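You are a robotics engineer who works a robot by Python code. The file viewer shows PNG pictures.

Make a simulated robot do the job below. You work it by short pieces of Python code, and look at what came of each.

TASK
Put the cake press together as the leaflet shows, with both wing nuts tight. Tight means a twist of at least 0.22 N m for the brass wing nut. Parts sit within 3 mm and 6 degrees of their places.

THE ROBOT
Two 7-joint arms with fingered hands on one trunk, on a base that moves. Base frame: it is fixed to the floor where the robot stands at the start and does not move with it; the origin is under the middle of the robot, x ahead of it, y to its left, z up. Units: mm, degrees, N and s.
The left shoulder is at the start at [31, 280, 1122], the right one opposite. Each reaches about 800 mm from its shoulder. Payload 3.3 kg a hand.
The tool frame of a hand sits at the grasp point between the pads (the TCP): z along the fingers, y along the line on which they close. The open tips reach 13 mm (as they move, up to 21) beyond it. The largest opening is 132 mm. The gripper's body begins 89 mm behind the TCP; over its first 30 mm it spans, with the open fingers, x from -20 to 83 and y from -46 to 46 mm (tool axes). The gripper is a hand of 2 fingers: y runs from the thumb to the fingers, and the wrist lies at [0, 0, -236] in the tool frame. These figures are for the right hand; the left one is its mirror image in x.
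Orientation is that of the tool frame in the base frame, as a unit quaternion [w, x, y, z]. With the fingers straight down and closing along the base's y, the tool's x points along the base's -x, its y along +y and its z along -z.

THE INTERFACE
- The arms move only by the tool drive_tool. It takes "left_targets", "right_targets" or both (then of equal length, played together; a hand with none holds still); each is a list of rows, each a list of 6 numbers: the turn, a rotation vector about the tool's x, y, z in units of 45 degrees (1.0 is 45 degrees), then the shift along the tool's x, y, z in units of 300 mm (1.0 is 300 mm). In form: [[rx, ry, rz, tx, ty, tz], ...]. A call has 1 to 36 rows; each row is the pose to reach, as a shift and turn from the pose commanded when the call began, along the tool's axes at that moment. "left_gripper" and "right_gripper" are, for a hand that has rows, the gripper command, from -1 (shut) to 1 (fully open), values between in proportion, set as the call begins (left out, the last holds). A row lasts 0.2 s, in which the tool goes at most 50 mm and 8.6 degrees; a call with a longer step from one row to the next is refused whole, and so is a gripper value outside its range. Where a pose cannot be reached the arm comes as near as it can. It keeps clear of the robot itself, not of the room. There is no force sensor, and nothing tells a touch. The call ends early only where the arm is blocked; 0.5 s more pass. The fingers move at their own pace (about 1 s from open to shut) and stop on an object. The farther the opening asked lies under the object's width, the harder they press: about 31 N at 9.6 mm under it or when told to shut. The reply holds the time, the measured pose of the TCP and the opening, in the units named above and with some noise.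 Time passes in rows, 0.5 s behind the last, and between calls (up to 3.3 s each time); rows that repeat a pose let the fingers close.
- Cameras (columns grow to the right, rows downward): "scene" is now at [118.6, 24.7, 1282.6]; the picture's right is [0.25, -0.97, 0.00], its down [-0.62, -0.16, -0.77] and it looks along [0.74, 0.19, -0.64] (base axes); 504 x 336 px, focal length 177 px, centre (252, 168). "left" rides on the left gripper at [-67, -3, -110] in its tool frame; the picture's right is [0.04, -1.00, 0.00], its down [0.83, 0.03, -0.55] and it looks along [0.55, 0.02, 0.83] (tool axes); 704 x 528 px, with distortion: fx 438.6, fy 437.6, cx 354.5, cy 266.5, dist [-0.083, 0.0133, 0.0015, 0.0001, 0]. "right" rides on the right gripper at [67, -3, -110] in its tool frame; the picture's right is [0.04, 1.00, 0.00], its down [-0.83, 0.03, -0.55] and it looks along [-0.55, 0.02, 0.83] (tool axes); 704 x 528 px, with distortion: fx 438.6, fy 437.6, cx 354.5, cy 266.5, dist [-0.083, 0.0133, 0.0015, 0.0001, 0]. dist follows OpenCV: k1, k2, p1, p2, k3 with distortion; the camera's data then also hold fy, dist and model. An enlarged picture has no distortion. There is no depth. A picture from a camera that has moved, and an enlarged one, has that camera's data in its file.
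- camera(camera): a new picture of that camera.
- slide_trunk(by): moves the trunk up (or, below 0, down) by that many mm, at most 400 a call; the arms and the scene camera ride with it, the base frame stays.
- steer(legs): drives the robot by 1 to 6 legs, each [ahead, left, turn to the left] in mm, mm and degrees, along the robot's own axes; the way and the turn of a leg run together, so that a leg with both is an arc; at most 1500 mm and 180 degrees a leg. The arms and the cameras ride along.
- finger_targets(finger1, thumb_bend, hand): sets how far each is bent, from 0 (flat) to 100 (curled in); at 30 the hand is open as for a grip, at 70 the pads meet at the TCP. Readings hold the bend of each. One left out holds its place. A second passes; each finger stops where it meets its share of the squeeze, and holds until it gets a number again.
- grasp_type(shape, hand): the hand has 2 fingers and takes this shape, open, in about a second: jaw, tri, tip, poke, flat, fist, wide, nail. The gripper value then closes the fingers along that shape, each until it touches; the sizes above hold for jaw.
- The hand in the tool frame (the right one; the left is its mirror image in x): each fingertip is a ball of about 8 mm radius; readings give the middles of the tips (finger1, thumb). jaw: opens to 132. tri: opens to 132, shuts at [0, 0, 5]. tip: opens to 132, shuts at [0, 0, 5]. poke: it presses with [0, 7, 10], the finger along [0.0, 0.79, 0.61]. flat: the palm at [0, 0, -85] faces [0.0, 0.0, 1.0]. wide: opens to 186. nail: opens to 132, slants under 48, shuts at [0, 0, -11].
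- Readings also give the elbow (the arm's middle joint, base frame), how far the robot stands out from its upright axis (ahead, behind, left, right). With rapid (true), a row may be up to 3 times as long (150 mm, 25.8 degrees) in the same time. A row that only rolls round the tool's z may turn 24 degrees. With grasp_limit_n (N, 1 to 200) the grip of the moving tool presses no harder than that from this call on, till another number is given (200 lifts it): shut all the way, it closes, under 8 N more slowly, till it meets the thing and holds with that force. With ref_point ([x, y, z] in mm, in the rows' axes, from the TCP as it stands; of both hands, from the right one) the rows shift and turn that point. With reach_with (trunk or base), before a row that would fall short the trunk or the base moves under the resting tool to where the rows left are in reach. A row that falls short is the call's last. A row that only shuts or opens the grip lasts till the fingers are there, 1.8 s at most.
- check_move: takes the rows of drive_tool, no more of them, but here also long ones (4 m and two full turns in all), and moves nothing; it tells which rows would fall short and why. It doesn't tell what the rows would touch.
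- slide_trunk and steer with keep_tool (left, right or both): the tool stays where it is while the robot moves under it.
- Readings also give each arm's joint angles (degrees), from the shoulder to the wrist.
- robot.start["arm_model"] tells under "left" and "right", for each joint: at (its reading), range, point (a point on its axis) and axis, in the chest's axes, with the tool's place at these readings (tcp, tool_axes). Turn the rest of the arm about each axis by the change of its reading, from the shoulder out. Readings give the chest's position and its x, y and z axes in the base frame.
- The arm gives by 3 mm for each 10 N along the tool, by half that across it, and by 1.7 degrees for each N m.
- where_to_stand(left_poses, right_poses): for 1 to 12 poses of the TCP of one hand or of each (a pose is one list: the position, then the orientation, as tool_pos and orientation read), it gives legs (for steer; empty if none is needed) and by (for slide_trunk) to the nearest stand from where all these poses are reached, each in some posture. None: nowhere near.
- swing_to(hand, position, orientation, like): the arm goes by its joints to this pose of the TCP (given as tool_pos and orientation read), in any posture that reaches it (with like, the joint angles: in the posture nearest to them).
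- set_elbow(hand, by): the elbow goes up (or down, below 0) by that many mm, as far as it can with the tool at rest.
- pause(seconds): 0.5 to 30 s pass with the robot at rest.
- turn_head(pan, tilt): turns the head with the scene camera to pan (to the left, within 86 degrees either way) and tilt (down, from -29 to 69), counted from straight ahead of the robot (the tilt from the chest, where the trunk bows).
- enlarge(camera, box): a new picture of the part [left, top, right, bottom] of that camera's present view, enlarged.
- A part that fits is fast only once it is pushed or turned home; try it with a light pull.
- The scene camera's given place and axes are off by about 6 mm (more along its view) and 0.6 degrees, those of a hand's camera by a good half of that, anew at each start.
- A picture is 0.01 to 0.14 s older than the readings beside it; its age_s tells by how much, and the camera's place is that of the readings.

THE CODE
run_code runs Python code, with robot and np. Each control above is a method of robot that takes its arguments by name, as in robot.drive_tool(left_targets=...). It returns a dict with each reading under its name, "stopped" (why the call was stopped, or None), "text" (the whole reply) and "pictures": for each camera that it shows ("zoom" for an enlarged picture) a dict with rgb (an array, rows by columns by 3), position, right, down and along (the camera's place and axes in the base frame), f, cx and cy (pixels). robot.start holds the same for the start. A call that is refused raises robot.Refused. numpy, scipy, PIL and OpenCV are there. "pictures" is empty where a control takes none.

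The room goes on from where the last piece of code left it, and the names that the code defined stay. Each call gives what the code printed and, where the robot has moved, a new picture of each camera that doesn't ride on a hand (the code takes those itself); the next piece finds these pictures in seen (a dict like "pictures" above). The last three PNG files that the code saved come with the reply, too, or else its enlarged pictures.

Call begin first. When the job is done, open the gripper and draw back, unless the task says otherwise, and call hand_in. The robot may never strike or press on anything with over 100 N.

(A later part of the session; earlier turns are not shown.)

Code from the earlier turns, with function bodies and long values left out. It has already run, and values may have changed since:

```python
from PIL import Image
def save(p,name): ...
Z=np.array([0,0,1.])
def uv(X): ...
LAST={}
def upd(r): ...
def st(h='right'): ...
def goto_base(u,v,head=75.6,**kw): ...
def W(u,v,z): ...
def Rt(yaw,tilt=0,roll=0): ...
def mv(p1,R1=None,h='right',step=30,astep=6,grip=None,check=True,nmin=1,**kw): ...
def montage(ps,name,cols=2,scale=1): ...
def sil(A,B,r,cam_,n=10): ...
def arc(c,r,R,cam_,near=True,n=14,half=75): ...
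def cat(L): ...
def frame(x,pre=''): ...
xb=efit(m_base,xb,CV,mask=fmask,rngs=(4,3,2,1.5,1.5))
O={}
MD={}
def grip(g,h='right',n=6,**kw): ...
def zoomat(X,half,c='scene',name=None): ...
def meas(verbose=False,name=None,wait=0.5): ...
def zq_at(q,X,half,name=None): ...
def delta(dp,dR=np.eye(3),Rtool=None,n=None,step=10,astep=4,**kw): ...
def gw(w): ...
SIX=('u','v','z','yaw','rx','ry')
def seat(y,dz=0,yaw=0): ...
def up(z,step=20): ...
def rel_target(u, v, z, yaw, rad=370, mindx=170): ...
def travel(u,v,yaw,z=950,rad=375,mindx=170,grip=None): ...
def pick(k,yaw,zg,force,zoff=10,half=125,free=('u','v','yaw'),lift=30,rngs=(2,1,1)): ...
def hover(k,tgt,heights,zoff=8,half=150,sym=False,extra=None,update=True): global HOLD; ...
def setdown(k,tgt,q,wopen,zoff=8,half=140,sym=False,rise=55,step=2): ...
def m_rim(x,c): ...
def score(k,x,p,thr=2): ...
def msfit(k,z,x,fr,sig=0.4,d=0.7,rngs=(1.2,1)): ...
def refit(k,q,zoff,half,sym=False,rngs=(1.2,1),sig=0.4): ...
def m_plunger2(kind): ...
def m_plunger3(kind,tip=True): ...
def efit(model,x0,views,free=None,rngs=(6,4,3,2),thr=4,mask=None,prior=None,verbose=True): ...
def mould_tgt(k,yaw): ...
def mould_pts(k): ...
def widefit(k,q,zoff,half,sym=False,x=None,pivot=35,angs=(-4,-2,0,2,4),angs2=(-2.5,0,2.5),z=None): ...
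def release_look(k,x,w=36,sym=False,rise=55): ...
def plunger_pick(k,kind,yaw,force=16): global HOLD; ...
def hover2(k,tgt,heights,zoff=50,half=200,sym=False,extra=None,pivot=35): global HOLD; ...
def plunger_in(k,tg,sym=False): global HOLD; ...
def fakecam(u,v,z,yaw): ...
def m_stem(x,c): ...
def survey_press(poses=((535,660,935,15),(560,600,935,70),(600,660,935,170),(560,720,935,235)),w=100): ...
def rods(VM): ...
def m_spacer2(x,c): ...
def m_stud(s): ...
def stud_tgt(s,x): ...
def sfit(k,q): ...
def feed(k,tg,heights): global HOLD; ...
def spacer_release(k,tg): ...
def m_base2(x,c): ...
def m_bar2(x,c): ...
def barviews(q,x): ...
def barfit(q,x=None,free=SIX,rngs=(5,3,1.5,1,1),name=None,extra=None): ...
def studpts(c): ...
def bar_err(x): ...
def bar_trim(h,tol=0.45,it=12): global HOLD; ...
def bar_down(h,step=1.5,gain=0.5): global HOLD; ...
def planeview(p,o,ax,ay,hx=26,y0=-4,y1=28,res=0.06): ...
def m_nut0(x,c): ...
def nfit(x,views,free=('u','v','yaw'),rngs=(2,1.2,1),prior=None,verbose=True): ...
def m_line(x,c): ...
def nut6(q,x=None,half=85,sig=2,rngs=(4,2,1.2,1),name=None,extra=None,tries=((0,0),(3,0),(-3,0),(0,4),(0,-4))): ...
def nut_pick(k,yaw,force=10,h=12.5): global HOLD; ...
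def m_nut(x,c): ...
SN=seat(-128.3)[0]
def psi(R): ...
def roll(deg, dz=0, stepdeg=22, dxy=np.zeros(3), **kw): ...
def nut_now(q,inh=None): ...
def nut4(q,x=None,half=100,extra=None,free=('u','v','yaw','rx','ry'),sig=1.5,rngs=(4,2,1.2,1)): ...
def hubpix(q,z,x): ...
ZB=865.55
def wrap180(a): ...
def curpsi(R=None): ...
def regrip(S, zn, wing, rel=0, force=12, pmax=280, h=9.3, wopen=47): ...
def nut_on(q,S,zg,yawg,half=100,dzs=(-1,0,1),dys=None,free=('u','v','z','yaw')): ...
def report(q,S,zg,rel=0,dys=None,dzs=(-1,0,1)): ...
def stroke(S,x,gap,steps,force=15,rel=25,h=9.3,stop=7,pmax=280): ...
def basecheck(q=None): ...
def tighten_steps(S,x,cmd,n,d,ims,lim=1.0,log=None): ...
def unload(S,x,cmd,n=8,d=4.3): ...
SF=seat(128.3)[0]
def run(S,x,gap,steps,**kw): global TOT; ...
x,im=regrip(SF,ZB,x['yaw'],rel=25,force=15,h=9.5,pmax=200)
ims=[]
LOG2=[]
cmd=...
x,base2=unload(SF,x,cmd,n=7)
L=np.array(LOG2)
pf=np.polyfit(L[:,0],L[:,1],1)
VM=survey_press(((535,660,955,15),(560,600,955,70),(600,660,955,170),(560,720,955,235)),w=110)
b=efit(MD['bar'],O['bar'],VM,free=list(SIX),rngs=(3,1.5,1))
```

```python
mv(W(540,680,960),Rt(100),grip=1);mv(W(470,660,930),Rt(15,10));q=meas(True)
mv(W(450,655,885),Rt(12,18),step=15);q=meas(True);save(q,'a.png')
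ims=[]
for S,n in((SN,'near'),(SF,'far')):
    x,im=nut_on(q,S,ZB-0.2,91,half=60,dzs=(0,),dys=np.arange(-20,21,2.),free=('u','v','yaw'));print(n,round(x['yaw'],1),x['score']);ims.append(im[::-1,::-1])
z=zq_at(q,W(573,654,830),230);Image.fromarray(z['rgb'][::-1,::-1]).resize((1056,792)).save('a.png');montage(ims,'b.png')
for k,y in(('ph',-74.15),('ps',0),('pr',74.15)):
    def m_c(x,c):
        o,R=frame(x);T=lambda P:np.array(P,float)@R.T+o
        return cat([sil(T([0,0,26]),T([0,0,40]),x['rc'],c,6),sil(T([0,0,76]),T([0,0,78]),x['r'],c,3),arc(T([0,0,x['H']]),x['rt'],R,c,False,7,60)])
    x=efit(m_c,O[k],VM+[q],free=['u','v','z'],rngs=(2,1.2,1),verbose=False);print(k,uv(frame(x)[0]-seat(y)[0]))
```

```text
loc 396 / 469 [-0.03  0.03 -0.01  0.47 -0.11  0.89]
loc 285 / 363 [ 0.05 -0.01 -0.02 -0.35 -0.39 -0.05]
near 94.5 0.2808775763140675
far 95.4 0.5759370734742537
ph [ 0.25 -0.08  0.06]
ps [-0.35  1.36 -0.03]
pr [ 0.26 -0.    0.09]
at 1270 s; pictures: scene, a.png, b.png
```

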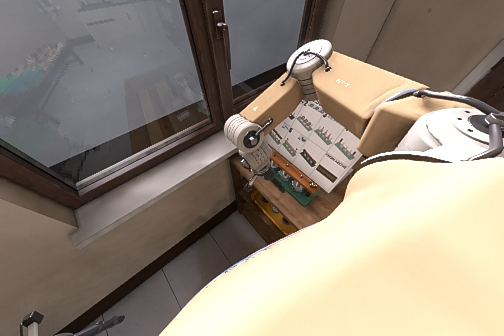

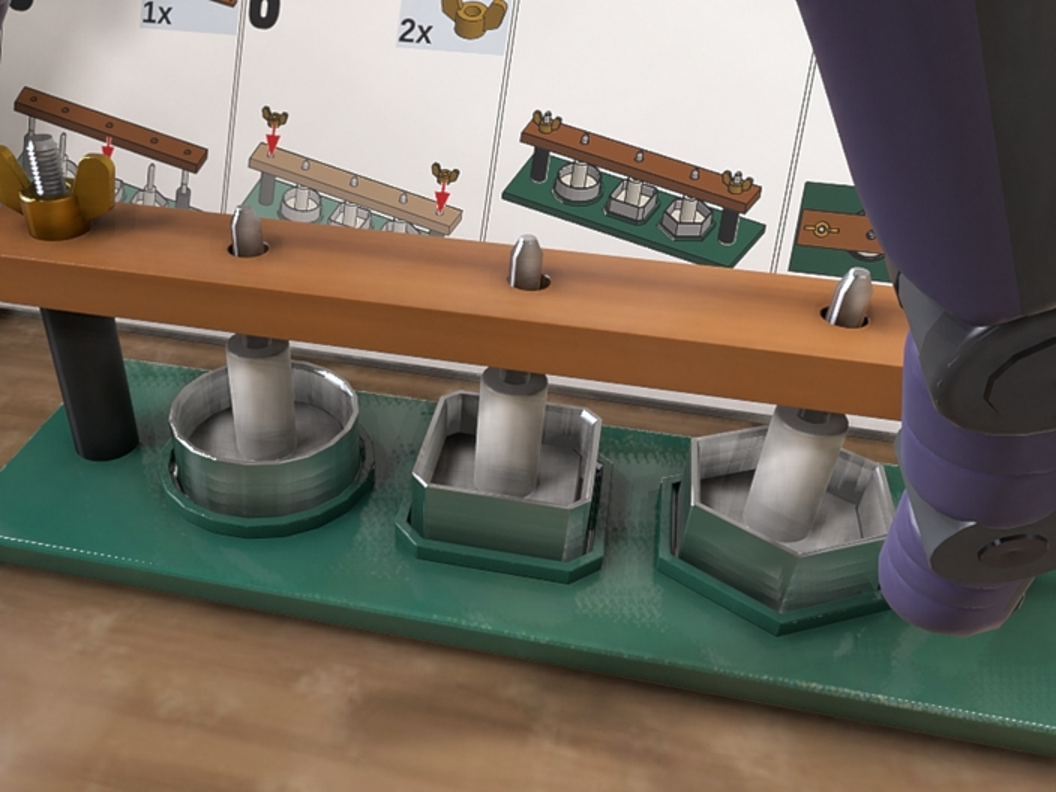

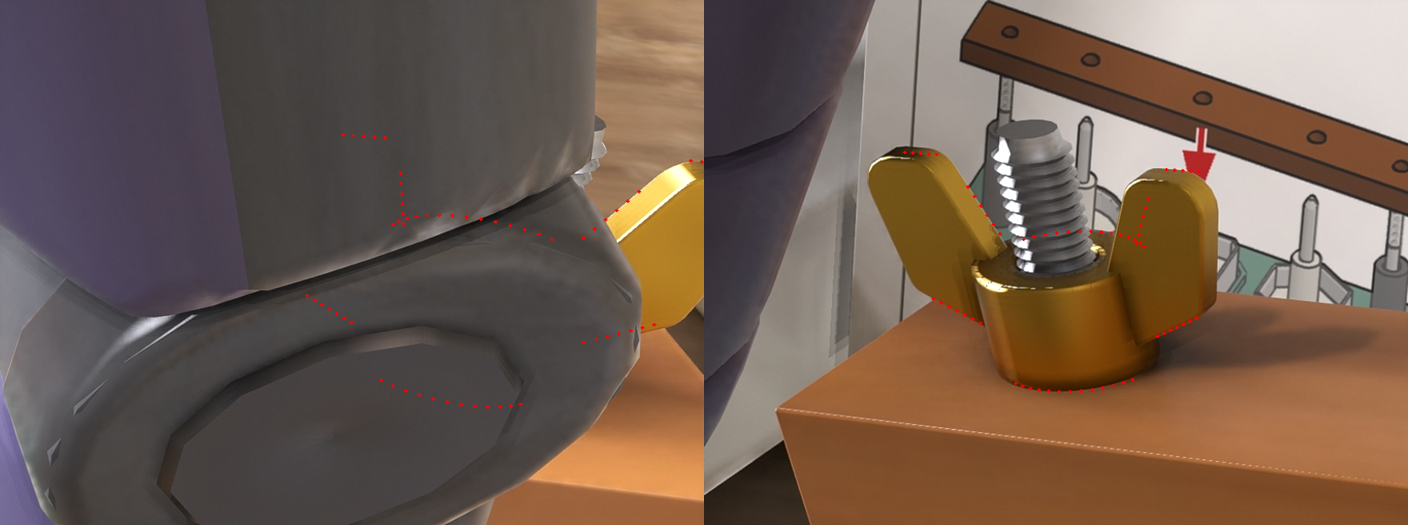

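```python
mv(W(480,660,950),Rt(20,0));ims=[]
for S,n in((SF,'far'),(SN,'near')):
    s=uv(S)
    if n=='near': mv(W(571,700,950),Rt(5));goto_base(135,200)
    mv(W(s[0],s[1],950),Rt(5));mv(W(s[0],s[1],925),Rt(5))
    for j in range(2):
        q=meas(wait=0.5 if j==0 else 15);x,im=nut_on(q,S,ZB-0.2,91,half=70,dzs=(0,),dys=np.arange(-20,21,2.),free=('u','v','yaw'));print(n,round(x['yaw'],1),round(x['score'],2))
    ims.append(im);up(950)
montage(ims,'a.png')
```

```text
far 92.5 0.76
far 92.4 0.74
base [136.94 201.69] 75.9
near 91.9 0.69
near 91.9 0.7
at 1311 s; pictures: scene, a.png
```

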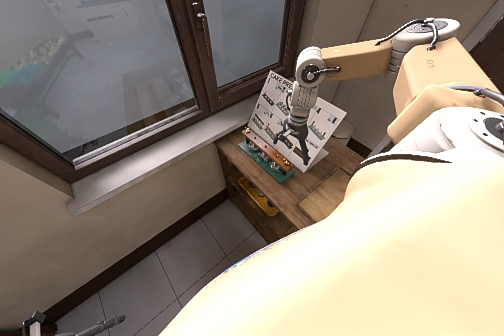

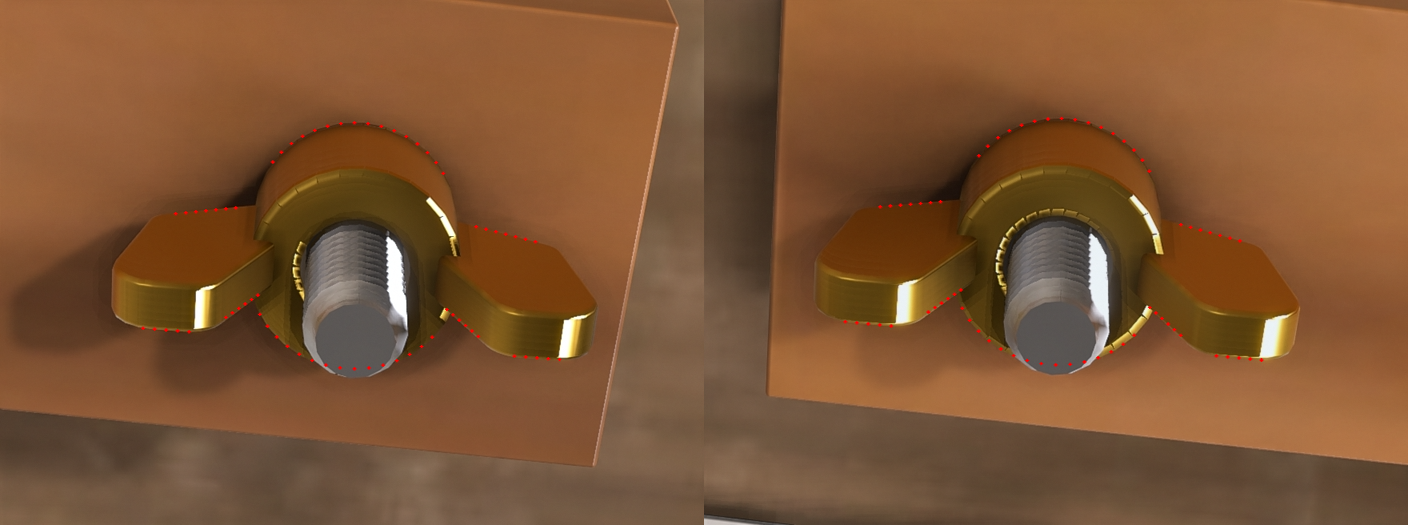

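```python
mv(W(560,540,990),Rt(60));mv(W(400,570,1000),Rt(90),grip=1);goto_base(90,120)
upd(robot.turn_head(pan=-35,tilt=42));st();print(LAST['left_width'])
zoomat(W(573,654,840),45,name='a.png');
```

```text
base [ 88.5  118.95] 75.5
right p [465.7 380.1 999.8] uv [356.54 483.97 999.8 ] z-axis [ 0. -0. -1.] w 132.3 q [105.3, 36.5, -114.5, 110.2, -71.4, 6.0, 72.4] base [115.4, 93.3, 75.5]
131.9
at 1319 s; pictures: scene, a.png
```

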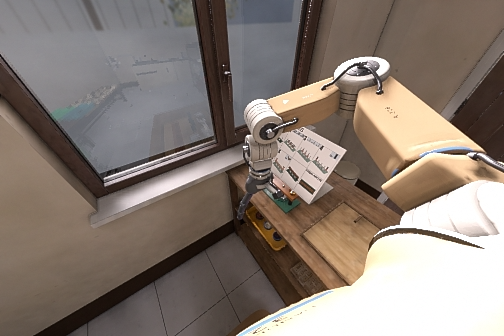

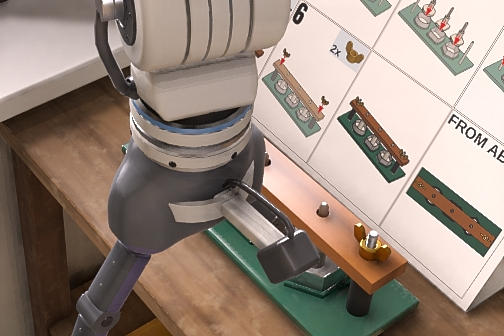

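Request:
hand_in()

```text
Handed in.
```

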